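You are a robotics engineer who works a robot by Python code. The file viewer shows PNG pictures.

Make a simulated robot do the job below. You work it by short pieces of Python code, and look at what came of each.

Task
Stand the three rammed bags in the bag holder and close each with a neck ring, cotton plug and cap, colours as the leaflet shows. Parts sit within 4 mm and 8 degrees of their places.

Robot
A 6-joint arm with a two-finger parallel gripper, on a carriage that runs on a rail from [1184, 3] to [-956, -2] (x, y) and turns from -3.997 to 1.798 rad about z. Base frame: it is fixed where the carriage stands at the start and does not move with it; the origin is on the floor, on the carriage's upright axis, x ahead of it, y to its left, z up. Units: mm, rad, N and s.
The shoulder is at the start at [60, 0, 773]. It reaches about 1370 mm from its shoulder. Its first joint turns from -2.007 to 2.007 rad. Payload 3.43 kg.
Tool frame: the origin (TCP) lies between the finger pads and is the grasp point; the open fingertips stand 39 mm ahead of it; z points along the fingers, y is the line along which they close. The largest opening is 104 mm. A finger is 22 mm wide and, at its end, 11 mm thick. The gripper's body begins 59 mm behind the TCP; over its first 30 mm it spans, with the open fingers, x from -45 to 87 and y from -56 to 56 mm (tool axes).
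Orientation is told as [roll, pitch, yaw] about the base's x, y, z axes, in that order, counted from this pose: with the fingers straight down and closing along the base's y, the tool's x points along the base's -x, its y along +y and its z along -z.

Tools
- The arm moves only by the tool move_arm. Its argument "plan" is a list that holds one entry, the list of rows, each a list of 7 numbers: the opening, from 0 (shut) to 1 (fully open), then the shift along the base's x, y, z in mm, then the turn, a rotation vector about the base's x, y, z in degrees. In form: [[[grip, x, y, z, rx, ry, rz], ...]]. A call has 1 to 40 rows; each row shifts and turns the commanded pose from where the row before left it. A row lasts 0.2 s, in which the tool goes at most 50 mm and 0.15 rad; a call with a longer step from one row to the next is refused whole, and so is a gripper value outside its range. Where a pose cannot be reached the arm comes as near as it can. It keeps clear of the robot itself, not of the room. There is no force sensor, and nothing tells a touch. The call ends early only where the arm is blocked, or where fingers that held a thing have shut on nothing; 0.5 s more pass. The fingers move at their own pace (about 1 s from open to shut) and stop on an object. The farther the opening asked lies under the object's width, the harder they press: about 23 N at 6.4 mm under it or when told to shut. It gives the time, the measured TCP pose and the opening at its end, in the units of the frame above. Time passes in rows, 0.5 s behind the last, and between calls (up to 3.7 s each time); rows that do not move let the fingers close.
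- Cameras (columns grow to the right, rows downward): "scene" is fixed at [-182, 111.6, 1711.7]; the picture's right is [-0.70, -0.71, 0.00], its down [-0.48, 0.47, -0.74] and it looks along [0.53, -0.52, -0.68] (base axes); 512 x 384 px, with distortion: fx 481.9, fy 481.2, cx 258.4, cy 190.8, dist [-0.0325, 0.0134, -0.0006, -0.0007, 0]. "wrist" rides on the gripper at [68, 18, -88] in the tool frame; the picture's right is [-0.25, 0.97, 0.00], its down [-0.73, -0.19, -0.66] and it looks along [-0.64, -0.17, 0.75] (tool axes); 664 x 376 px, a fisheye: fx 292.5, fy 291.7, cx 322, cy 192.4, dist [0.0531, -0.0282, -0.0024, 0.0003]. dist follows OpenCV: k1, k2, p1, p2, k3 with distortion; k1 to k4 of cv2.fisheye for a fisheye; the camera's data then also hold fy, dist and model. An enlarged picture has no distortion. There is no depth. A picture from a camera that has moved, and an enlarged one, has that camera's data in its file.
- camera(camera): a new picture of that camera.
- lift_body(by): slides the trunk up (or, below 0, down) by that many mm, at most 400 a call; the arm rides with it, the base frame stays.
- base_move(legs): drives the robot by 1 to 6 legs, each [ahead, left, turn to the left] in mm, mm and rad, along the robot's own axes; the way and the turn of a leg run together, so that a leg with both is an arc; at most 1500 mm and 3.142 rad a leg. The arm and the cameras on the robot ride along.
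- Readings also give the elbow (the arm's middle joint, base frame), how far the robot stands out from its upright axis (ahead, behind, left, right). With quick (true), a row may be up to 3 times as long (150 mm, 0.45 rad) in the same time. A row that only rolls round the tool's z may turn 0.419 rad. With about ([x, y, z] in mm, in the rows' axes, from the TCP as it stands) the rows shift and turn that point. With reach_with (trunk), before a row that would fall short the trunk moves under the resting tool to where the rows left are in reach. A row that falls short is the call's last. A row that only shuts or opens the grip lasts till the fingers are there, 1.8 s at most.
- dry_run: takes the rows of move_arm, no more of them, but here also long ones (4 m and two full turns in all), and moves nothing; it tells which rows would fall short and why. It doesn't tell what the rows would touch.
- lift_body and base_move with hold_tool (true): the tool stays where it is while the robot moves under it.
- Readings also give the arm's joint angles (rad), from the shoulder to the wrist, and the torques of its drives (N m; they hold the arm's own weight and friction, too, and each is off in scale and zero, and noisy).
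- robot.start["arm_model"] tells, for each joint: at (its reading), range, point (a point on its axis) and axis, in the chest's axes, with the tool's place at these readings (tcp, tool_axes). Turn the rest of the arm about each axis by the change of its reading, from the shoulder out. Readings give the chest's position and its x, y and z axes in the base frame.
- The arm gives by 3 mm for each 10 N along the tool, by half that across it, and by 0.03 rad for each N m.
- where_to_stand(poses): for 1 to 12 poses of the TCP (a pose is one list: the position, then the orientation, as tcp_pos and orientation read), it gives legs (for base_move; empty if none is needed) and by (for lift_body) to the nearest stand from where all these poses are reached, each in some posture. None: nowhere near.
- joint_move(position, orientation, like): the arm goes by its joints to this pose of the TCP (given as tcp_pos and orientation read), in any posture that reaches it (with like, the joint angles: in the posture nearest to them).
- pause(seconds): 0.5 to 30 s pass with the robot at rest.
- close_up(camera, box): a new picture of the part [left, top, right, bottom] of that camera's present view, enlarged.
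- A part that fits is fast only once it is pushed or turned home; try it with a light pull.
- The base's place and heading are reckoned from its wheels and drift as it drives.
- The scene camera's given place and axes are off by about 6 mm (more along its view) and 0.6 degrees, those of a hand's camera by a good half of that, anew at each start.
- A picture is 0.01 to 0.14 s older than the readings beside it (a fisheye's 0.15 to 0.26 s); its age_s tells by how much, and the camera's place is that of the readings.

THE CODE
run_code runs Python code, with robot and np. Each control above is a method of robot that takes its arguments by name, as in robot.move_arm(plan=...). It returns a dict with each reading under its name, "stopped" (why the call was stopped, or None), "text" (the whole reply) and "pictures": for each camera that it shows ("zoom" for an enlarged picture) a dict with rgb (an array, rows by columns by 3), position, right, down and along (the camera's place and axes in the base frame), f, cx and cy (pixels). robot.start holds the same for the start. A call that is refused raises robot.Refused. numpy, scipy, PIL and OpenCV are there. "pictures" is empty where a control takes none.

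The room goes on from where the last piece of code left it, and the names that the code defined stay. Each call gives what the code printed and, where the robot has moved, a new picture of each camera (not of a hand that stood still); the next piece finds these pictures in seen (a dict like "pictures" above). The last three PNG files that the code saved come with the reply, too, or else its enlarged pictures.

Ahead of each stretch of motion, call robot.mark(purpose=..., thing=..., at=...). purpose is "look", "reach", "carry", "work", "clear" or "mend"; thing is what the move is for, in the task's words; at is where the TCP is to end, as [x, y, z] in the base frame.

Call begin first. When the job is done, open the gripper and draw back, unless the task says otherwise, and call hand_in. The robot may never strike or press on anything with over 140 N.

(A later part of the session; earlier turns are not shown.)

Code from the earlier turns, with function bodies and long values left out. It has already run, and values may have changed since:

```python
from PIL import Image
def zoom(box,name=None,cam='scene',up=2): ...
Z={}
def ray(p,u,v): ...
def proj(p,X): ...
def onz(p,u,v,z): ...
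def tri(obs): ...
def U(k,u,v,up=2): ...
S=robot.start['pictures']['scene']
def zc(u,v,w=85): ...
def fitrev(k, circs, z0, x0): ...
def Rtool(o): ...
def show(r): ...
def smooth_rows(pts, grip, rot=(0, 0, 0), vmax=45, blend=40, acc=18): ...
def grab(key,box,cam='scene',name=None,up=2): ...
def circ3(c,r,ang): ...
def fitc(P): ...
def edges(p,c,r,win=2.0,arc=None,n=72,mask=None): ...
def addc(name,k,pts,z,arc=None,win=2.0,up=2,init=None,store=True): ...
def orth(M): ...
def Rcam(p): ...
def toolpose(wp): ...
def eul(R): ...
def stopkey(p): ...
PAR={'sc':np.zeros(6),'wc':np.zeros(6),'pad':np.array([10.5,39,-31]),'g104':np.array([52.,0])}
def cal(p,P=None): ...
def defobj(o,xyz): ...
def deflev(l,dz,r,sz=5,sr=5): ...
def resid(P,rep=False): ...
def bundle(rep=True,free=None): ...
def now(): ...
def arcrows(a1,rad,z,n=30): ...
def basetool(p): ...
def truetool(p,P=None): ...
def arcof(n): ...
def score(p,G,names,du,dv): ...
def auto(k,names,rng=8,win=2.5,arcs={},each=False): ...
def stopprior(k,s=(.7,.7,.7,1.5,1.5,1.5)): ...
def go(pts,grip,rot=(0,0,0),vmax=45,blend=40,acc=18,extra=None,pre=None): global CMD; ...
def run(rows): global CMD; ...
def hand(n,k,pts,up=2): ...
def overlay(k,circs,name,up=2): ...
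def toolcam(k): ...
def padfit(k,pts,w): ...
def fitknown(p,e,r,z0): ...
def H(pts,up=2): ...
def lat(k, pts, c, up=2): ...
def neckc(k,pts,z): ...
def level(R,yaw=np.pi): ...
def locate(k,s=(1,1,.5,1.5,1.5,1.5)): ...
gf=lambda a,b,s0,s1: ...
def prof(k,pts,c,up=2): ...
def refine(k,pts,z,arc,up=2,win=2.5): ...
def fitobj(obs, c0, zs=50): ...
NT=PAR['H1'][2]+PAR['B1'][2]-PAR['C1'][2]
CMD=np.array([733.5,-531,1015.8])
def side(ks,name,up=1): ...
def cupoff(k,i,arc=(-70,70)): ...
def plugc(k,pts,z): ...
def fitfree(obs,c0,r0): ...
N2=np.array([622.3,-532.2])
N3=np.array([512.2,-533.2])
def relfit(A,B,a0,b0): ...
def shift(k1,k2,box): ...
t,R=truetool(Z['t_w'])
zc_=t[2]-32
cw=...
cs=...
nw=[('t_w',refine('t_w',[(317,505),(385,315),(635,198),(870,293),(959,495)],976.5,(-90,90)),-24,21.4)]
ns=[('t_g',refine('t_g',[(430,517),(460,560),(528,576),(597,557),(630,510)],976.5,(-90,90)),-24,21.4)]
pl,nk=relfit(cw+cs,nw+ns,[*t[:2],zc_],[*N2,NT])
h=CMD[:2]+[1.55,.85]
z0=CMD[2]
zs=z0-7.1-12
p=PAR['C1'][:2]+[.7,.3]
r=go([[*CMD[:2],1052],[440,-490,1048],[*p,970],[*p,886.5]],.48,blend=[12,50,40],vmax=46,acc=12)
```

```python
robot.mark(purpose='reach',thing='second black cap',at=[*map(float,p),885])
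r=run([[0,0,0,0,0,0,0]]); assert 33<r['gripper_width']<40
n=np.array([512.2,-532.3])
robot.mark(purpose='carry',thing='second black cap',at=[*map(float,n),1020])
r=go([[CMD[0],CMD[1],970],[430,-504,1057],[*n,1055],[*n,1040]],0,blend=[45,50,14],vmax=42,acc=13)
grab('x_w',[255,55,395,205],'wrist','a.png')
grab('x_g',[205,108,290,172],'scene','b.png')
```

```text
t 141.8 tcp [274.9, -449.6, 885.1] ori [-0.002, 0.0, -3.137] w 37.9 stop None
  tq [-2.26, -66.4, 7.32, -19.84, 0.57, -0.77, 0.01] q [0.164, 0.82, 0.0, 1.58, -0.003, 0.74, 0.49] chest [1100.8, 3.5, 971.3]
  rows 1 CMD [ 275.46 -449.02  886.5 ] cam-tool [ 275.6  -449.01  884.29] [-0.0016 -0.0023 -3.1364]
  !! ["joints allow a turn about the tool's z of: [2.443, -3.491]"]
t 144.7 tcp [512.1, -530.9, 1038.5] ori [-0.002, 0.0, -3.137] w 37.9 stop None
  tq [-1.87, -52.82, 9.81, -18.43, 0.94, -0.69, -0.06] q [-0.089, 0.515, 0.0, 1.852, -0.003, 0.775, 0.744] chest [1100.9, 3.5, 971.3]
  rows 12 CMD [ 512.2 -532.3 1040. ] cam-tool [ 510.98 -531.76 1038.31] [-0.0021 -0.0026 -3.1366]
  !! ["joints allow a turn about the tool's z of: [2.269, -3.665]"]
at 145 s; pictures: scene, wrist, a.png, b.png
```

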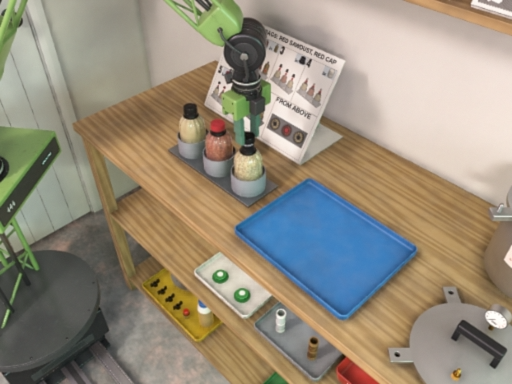

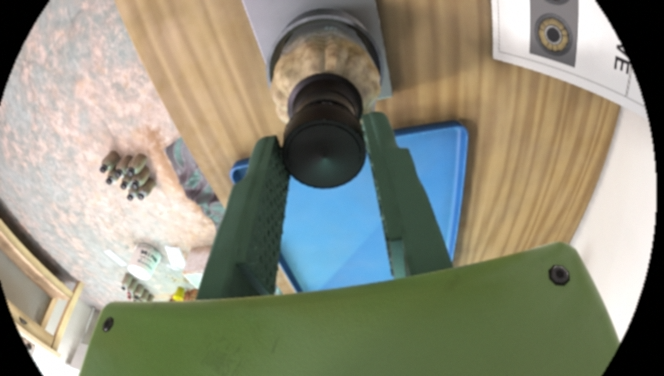

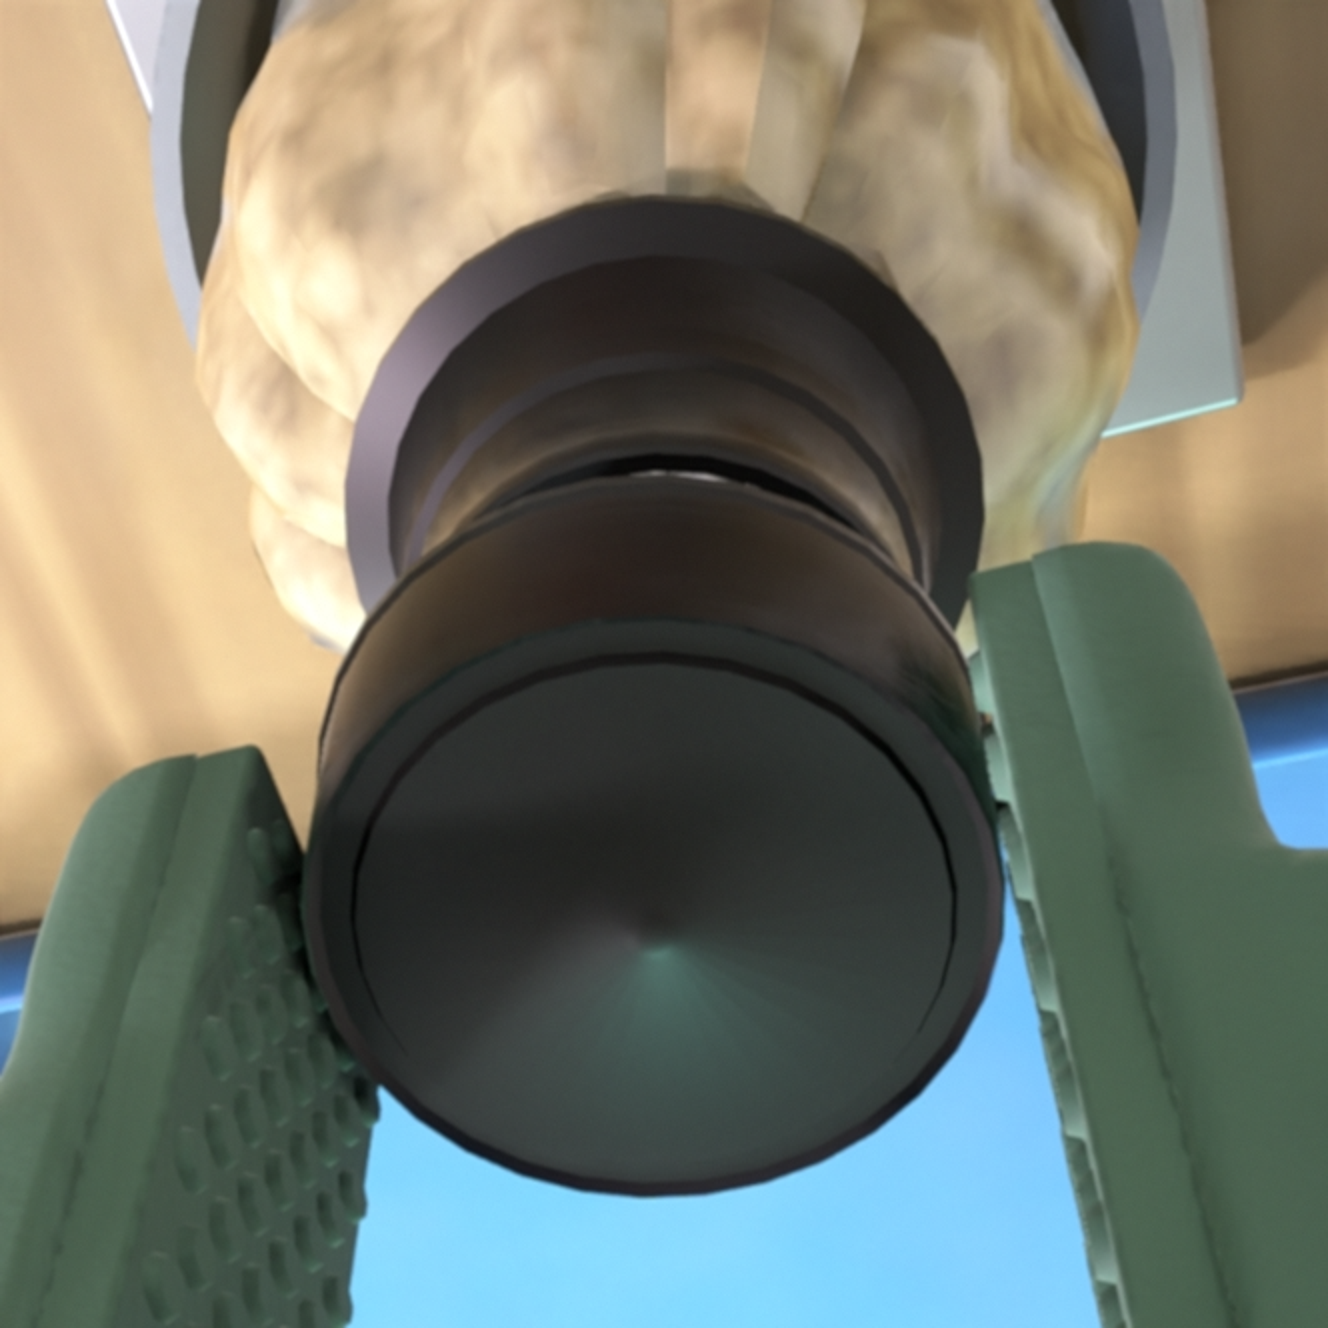

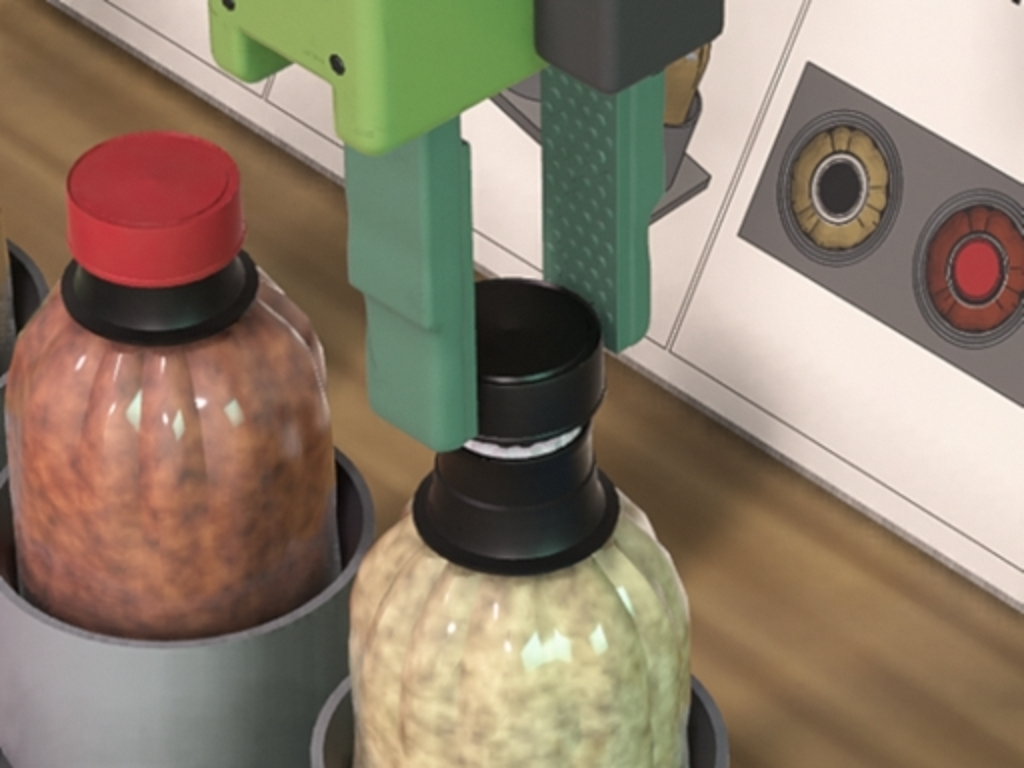

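```python
t,R=truetool(Z['x_w']); zc_=t[2]-30.7
cw=[('x_w',refine('x_w',[(395,1102),(500,1166),(660,1198),(830,1160),(950,1063)],zc_+14.3,(125,235)),14.28,18.2),('x_w',H([(319,745),(337,675),(378,605),(450,537),(550,492),(660,475),(780,495),(880,549),(950,630)]),.15,18.96)]
cs=[('x_g',H([(478,283),(495,279),(515,277),(545,281),(575,293),(597,315)]),14.28,18.2),('x_g',H([(480,439),(515,445),(555,438),(590,417),(607,382)]),.15,18.96)]
nw=[('x_w',refine('x_w',[(344,500),(410,315),(665,194),(895,288),(985,495)],976.5,(-90,90)),-24,21.35)]
ns=[('x_g',refine('x_g',[(412,510),(445,558),(516,577),(588,557),(621,506)],976.5,(-90,90)),-24,21.35)]
pl,nk=relfit(cw+cs,nw+ns,[*t[:2],zc_],[*N3,NT]); d=nk-pl; print(t,R.T@(pl-t)); assert np.linalg.norm(d[:2])<2.5 and -10<d[2]<-6
h=CMD[:2]+d[:2]; z0=CMD[2]; zs=z0+d[2]-12
robot.mark(purpose='work',thing='second black cap',at=[*map(float,h),1019])
r=go([[*h,z0-4],[*h,zs-7]],0,vmax=5,acc=4,blend=2)
grab('y_w',[255,55,395,205],'wrist'); grab('y_g',[205,116,290,180],'scene','b.png')
assert r['tcp_pos'][2]<1022
r=run([[0,0,0,7,0,0,0],[0,0,0,5,0,0,0]])
grab('y2_w',[255,55,395,205],'wrist'); grab('y2_g',[205,116,290,180],'scene'); grab('y2_h',[245,0,410,110],'wrist')
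side(['y_w','y2_w'],'a.png')
print('cap',shift('y_g','y2_g',(245,125,305,205)),'bag',shift('y_g','y2_g',(215,250,320,310)),'wrist flange',shift('y_w','y2_w',(150,140,500,230)))
cupoff('y2_h','3')
```

```text
held [ 512.51 -531.13 1008.66] target [ 513.46 -532.07 1000.25] cam off [ 1.04 -2.8  -2.84] rms 0.21 d [ 0.95 -0.94 -8.41]
[ 511.82 -531.11 1038.45] [ 0.73  0.08 29.79]
t 146.2 tcp [514.0, -532.3, 1019.2] ori [0.0, 0.0, -3.137] w 37.9 stop None
  tq [-1.43, -37.75, 10.13, -11.07, 0.83, -0.55, 0.35] q [-0.091, 0.534, 0.0, 1.866, -0.002, 0.742, 0.745] chest [1101.3, 3.9, 971.7]
  rows 7 CMD [ 513.15 -533.24 1012.59] cam-tool [ 513.1  -533.19 1019.36] [ 0.0017 -0.0013 -3.1367]
  !! ["joints allow a turn about the tool's z of: [2.269, -3.665]"]
t 147.1 tcp [512.8, -533.8, 1022.3] ori [-0.002, 0.0, -3.137] w 37.9 stop None
  tq [-1.83, -55.07, 7.23, -20.3, 0.75, -0.61, 0.4] q [-0.091, 0.531, 0.0, 1.864, -0.003, 0.747, 0.745] chest [1100.8, 3.4, 971.1]
  rows 2 CMD [ 513.15 -533.24 1024.59] cam-tool [ 512.6  -533.76 1022.42] [-0.0024 -0.0026 -3.1376]
  !! ["joints allow a turn about the tool's z of: [2.269, -3.665]"]
cap (array([ 0.25, -4.  ]), 0.99) bag (array([ 0.75, -3.5 ]), 1.0) wrist flange (array([-0.5, -1. ]), 1.0)
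h3 y2_h shift 3 -4 n 28 xy [ 512.45 -533.55] dia 89.9 rms 0.04
h3b y2_h shift 3 -4 n 16 xy [ 512.48 -533.62] dia 89.7 rms 0.04
   y2_h cup-tool [   0.22    0.08 -160.4 ] 0.05 zfixed [   0.09    0.11 -162.  ] 0.09 t [ 512.75 -533.79 1022.33] [   -2.2     -1.3  -3137.31]
at 147 s; pictures: scene, wrist, b.png, a.png
```

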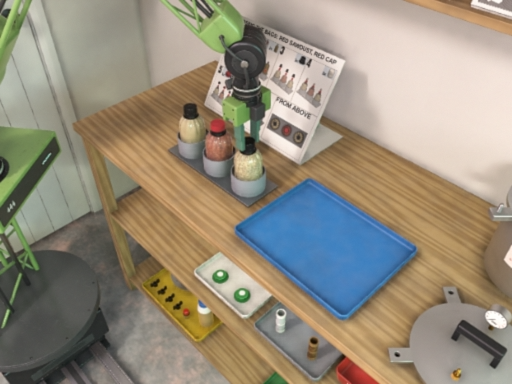

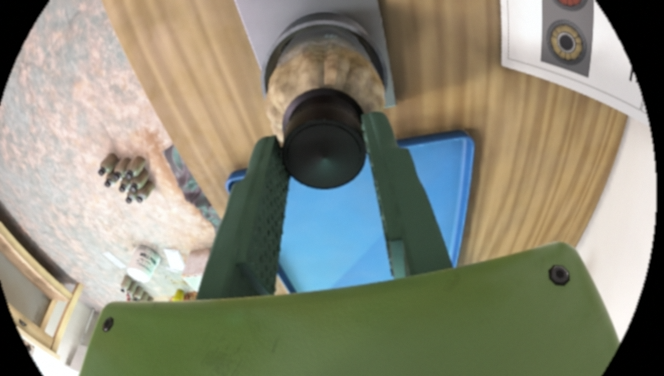

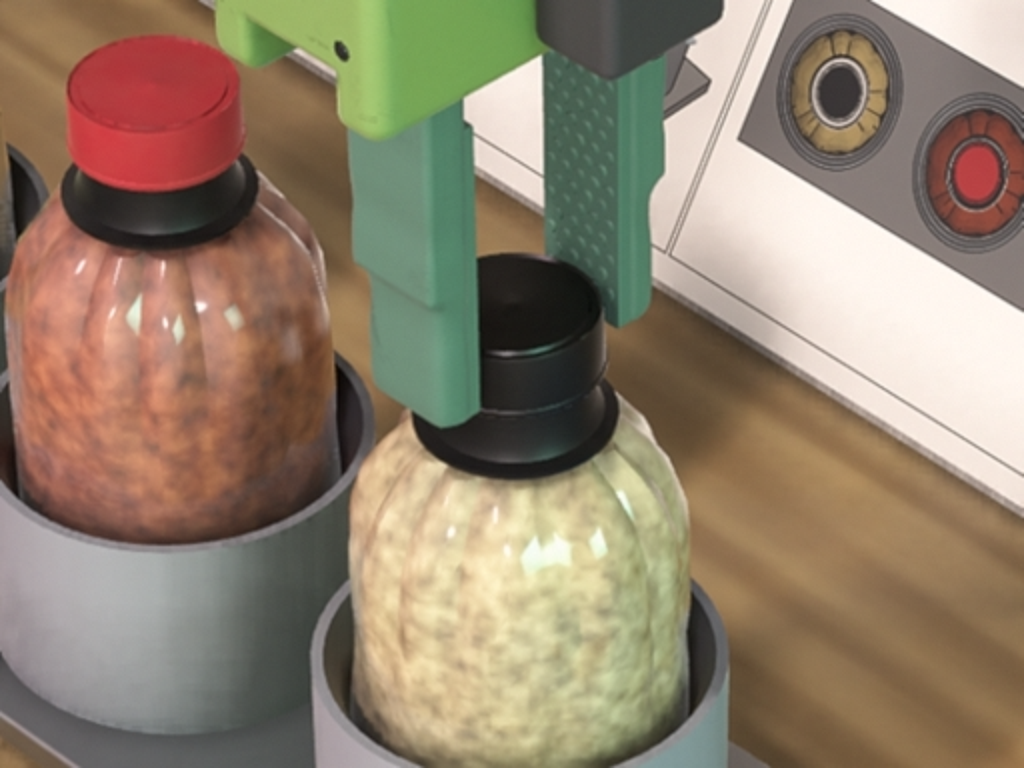

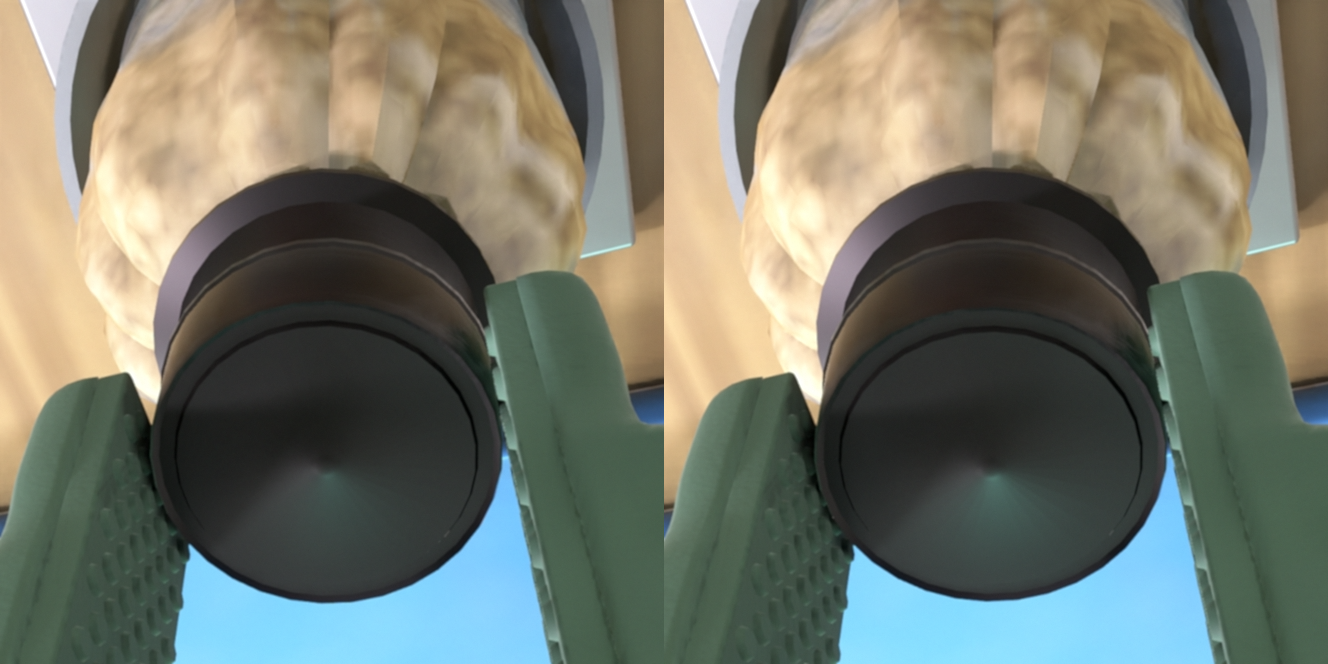

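```python
robot.mark(purpose='clear',thing='second black cap',at=[700,-400,1170])
r=go([[*CMD[:2],1090],[700,-400,1170]],gf(.48,1,.1,.5),blend=40,vmax=42,acc=12,pre=[[0,-.2,0,-2.3,0,0,0],[0,0,0,-3,0,0,0],[.48,0,0,0,0,0,0]])
grab('z_all',[160,92,290,205],'scene','a.png')
grab('z_1',[150,92,235,156],'scene'); grab('z_2',[175,108,260,172],'scene'); grab('z_3',[205,126,290,190],'scene')
ims=[]
for i in '123':
    c=PAR['H'+i]; overlay('z_'+i,[(np.r_[c[:2],976.3],21.3),(np.r_[c[:2],988.5],18.9),(np.r_[c[:2],1003.3],18.2)],'tmp.png'); ims.append(np.array(Image.open('tmp.png'))[40:440,330:700])
Image.fromarray(np.hstack(ims)).resize((1665,600),Image.BICUBIC).save('b.png')
import os; os.remove('tmp.png')
s=robot.camera(camera='scene')['pictures']['scene']['rgb']
Image.fromarray(np.hstack([S['rgb'],s])).resize((1536,576),Image.BICUBIC).save('c.png')
```

```text
t 150.5 tcp [701.1, -399.4, 1168.1] ori [-0.004, 0.002, -3.137] w 103.8 stop None
  tq [-1.79, -29.56, 10.83, -19.43, 0.53, -0.67, 0.24] q [-0.15, 0.122, 0.0, 2.162, -0.003, 0.86, 0.805] chest [1100.8, 3.4, 971.3]
  rows 14 CMD [ 700. -400. 1170.] cam-tool [ 701.38 -399.62 1169.13] [-0.0047 -0.0006 -3.1381]
  !! ["joints allow a turn about the tool's z of: [2.094, -3.665]"]
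at 150 s; pictures: scene, wrist, a.png, b.png, c.png
```

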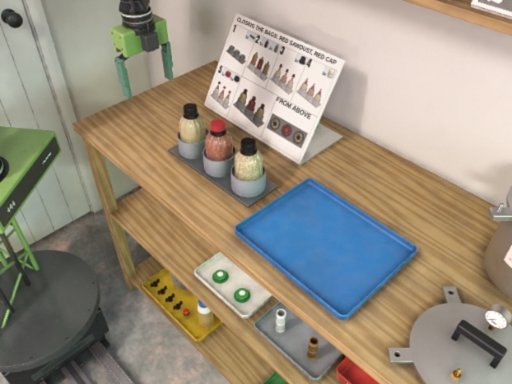

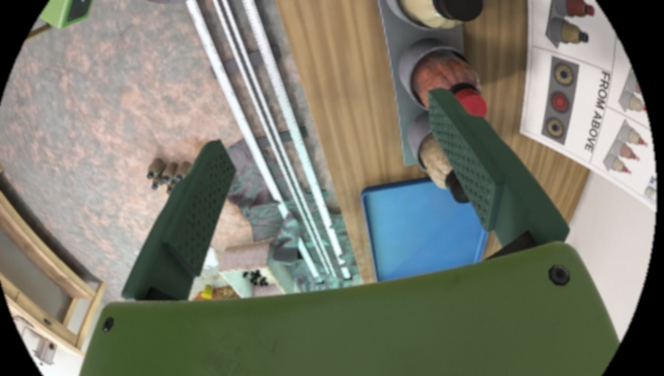

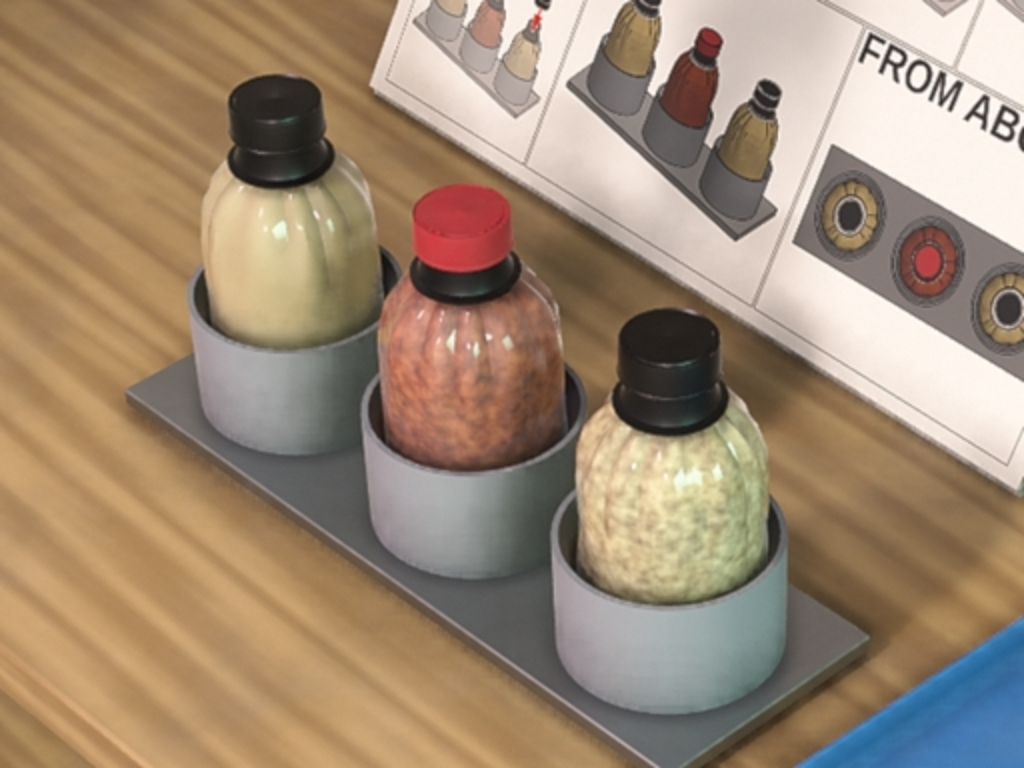

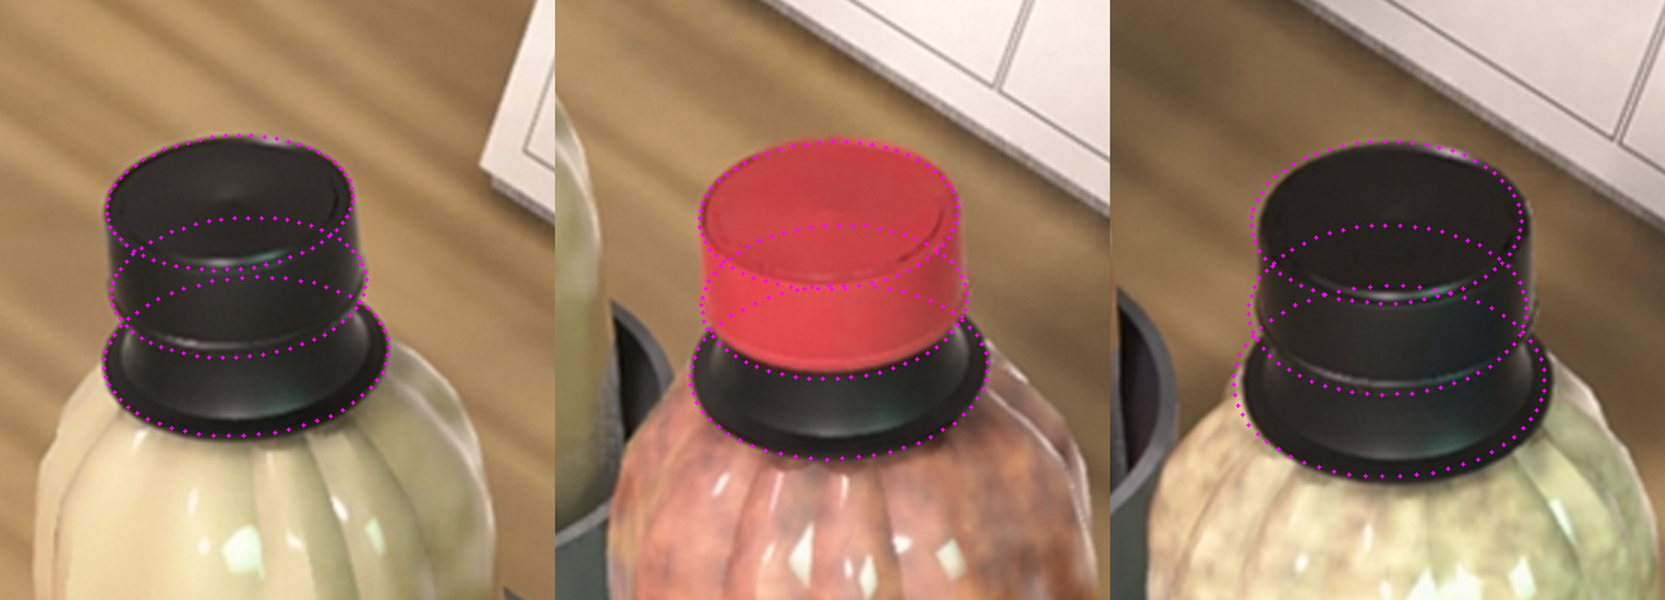

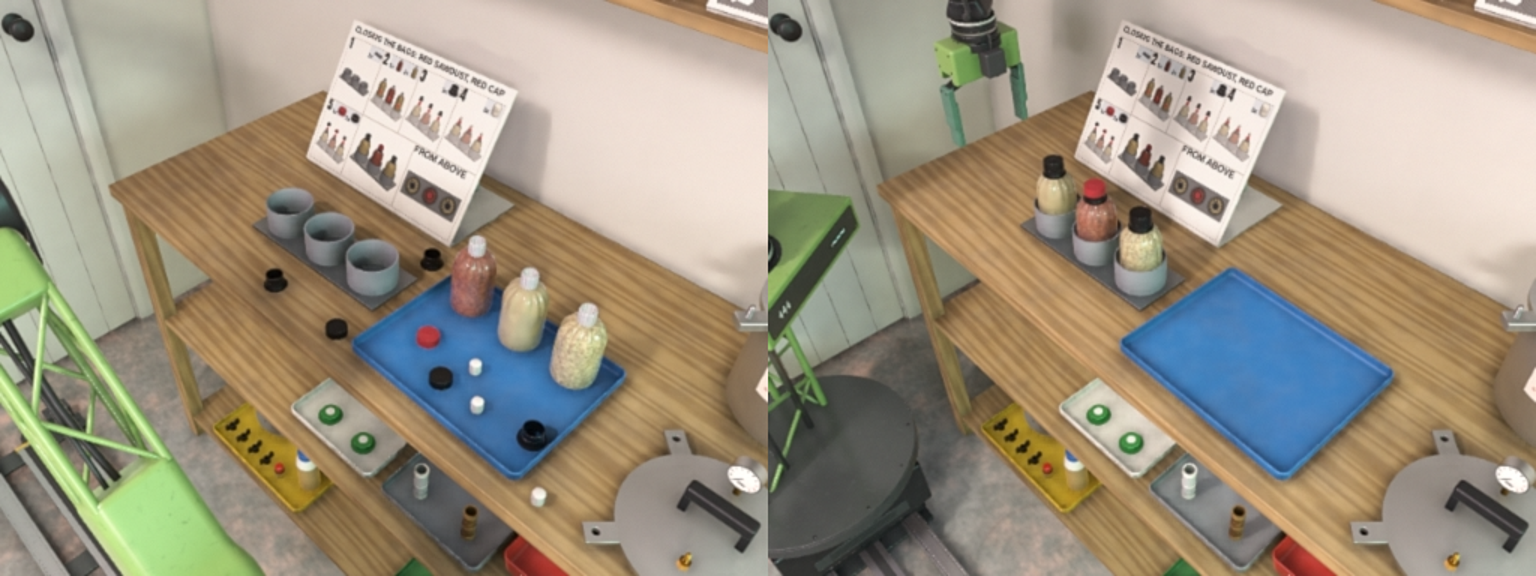

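Request:
hand_in()

```text
Handed in.
```

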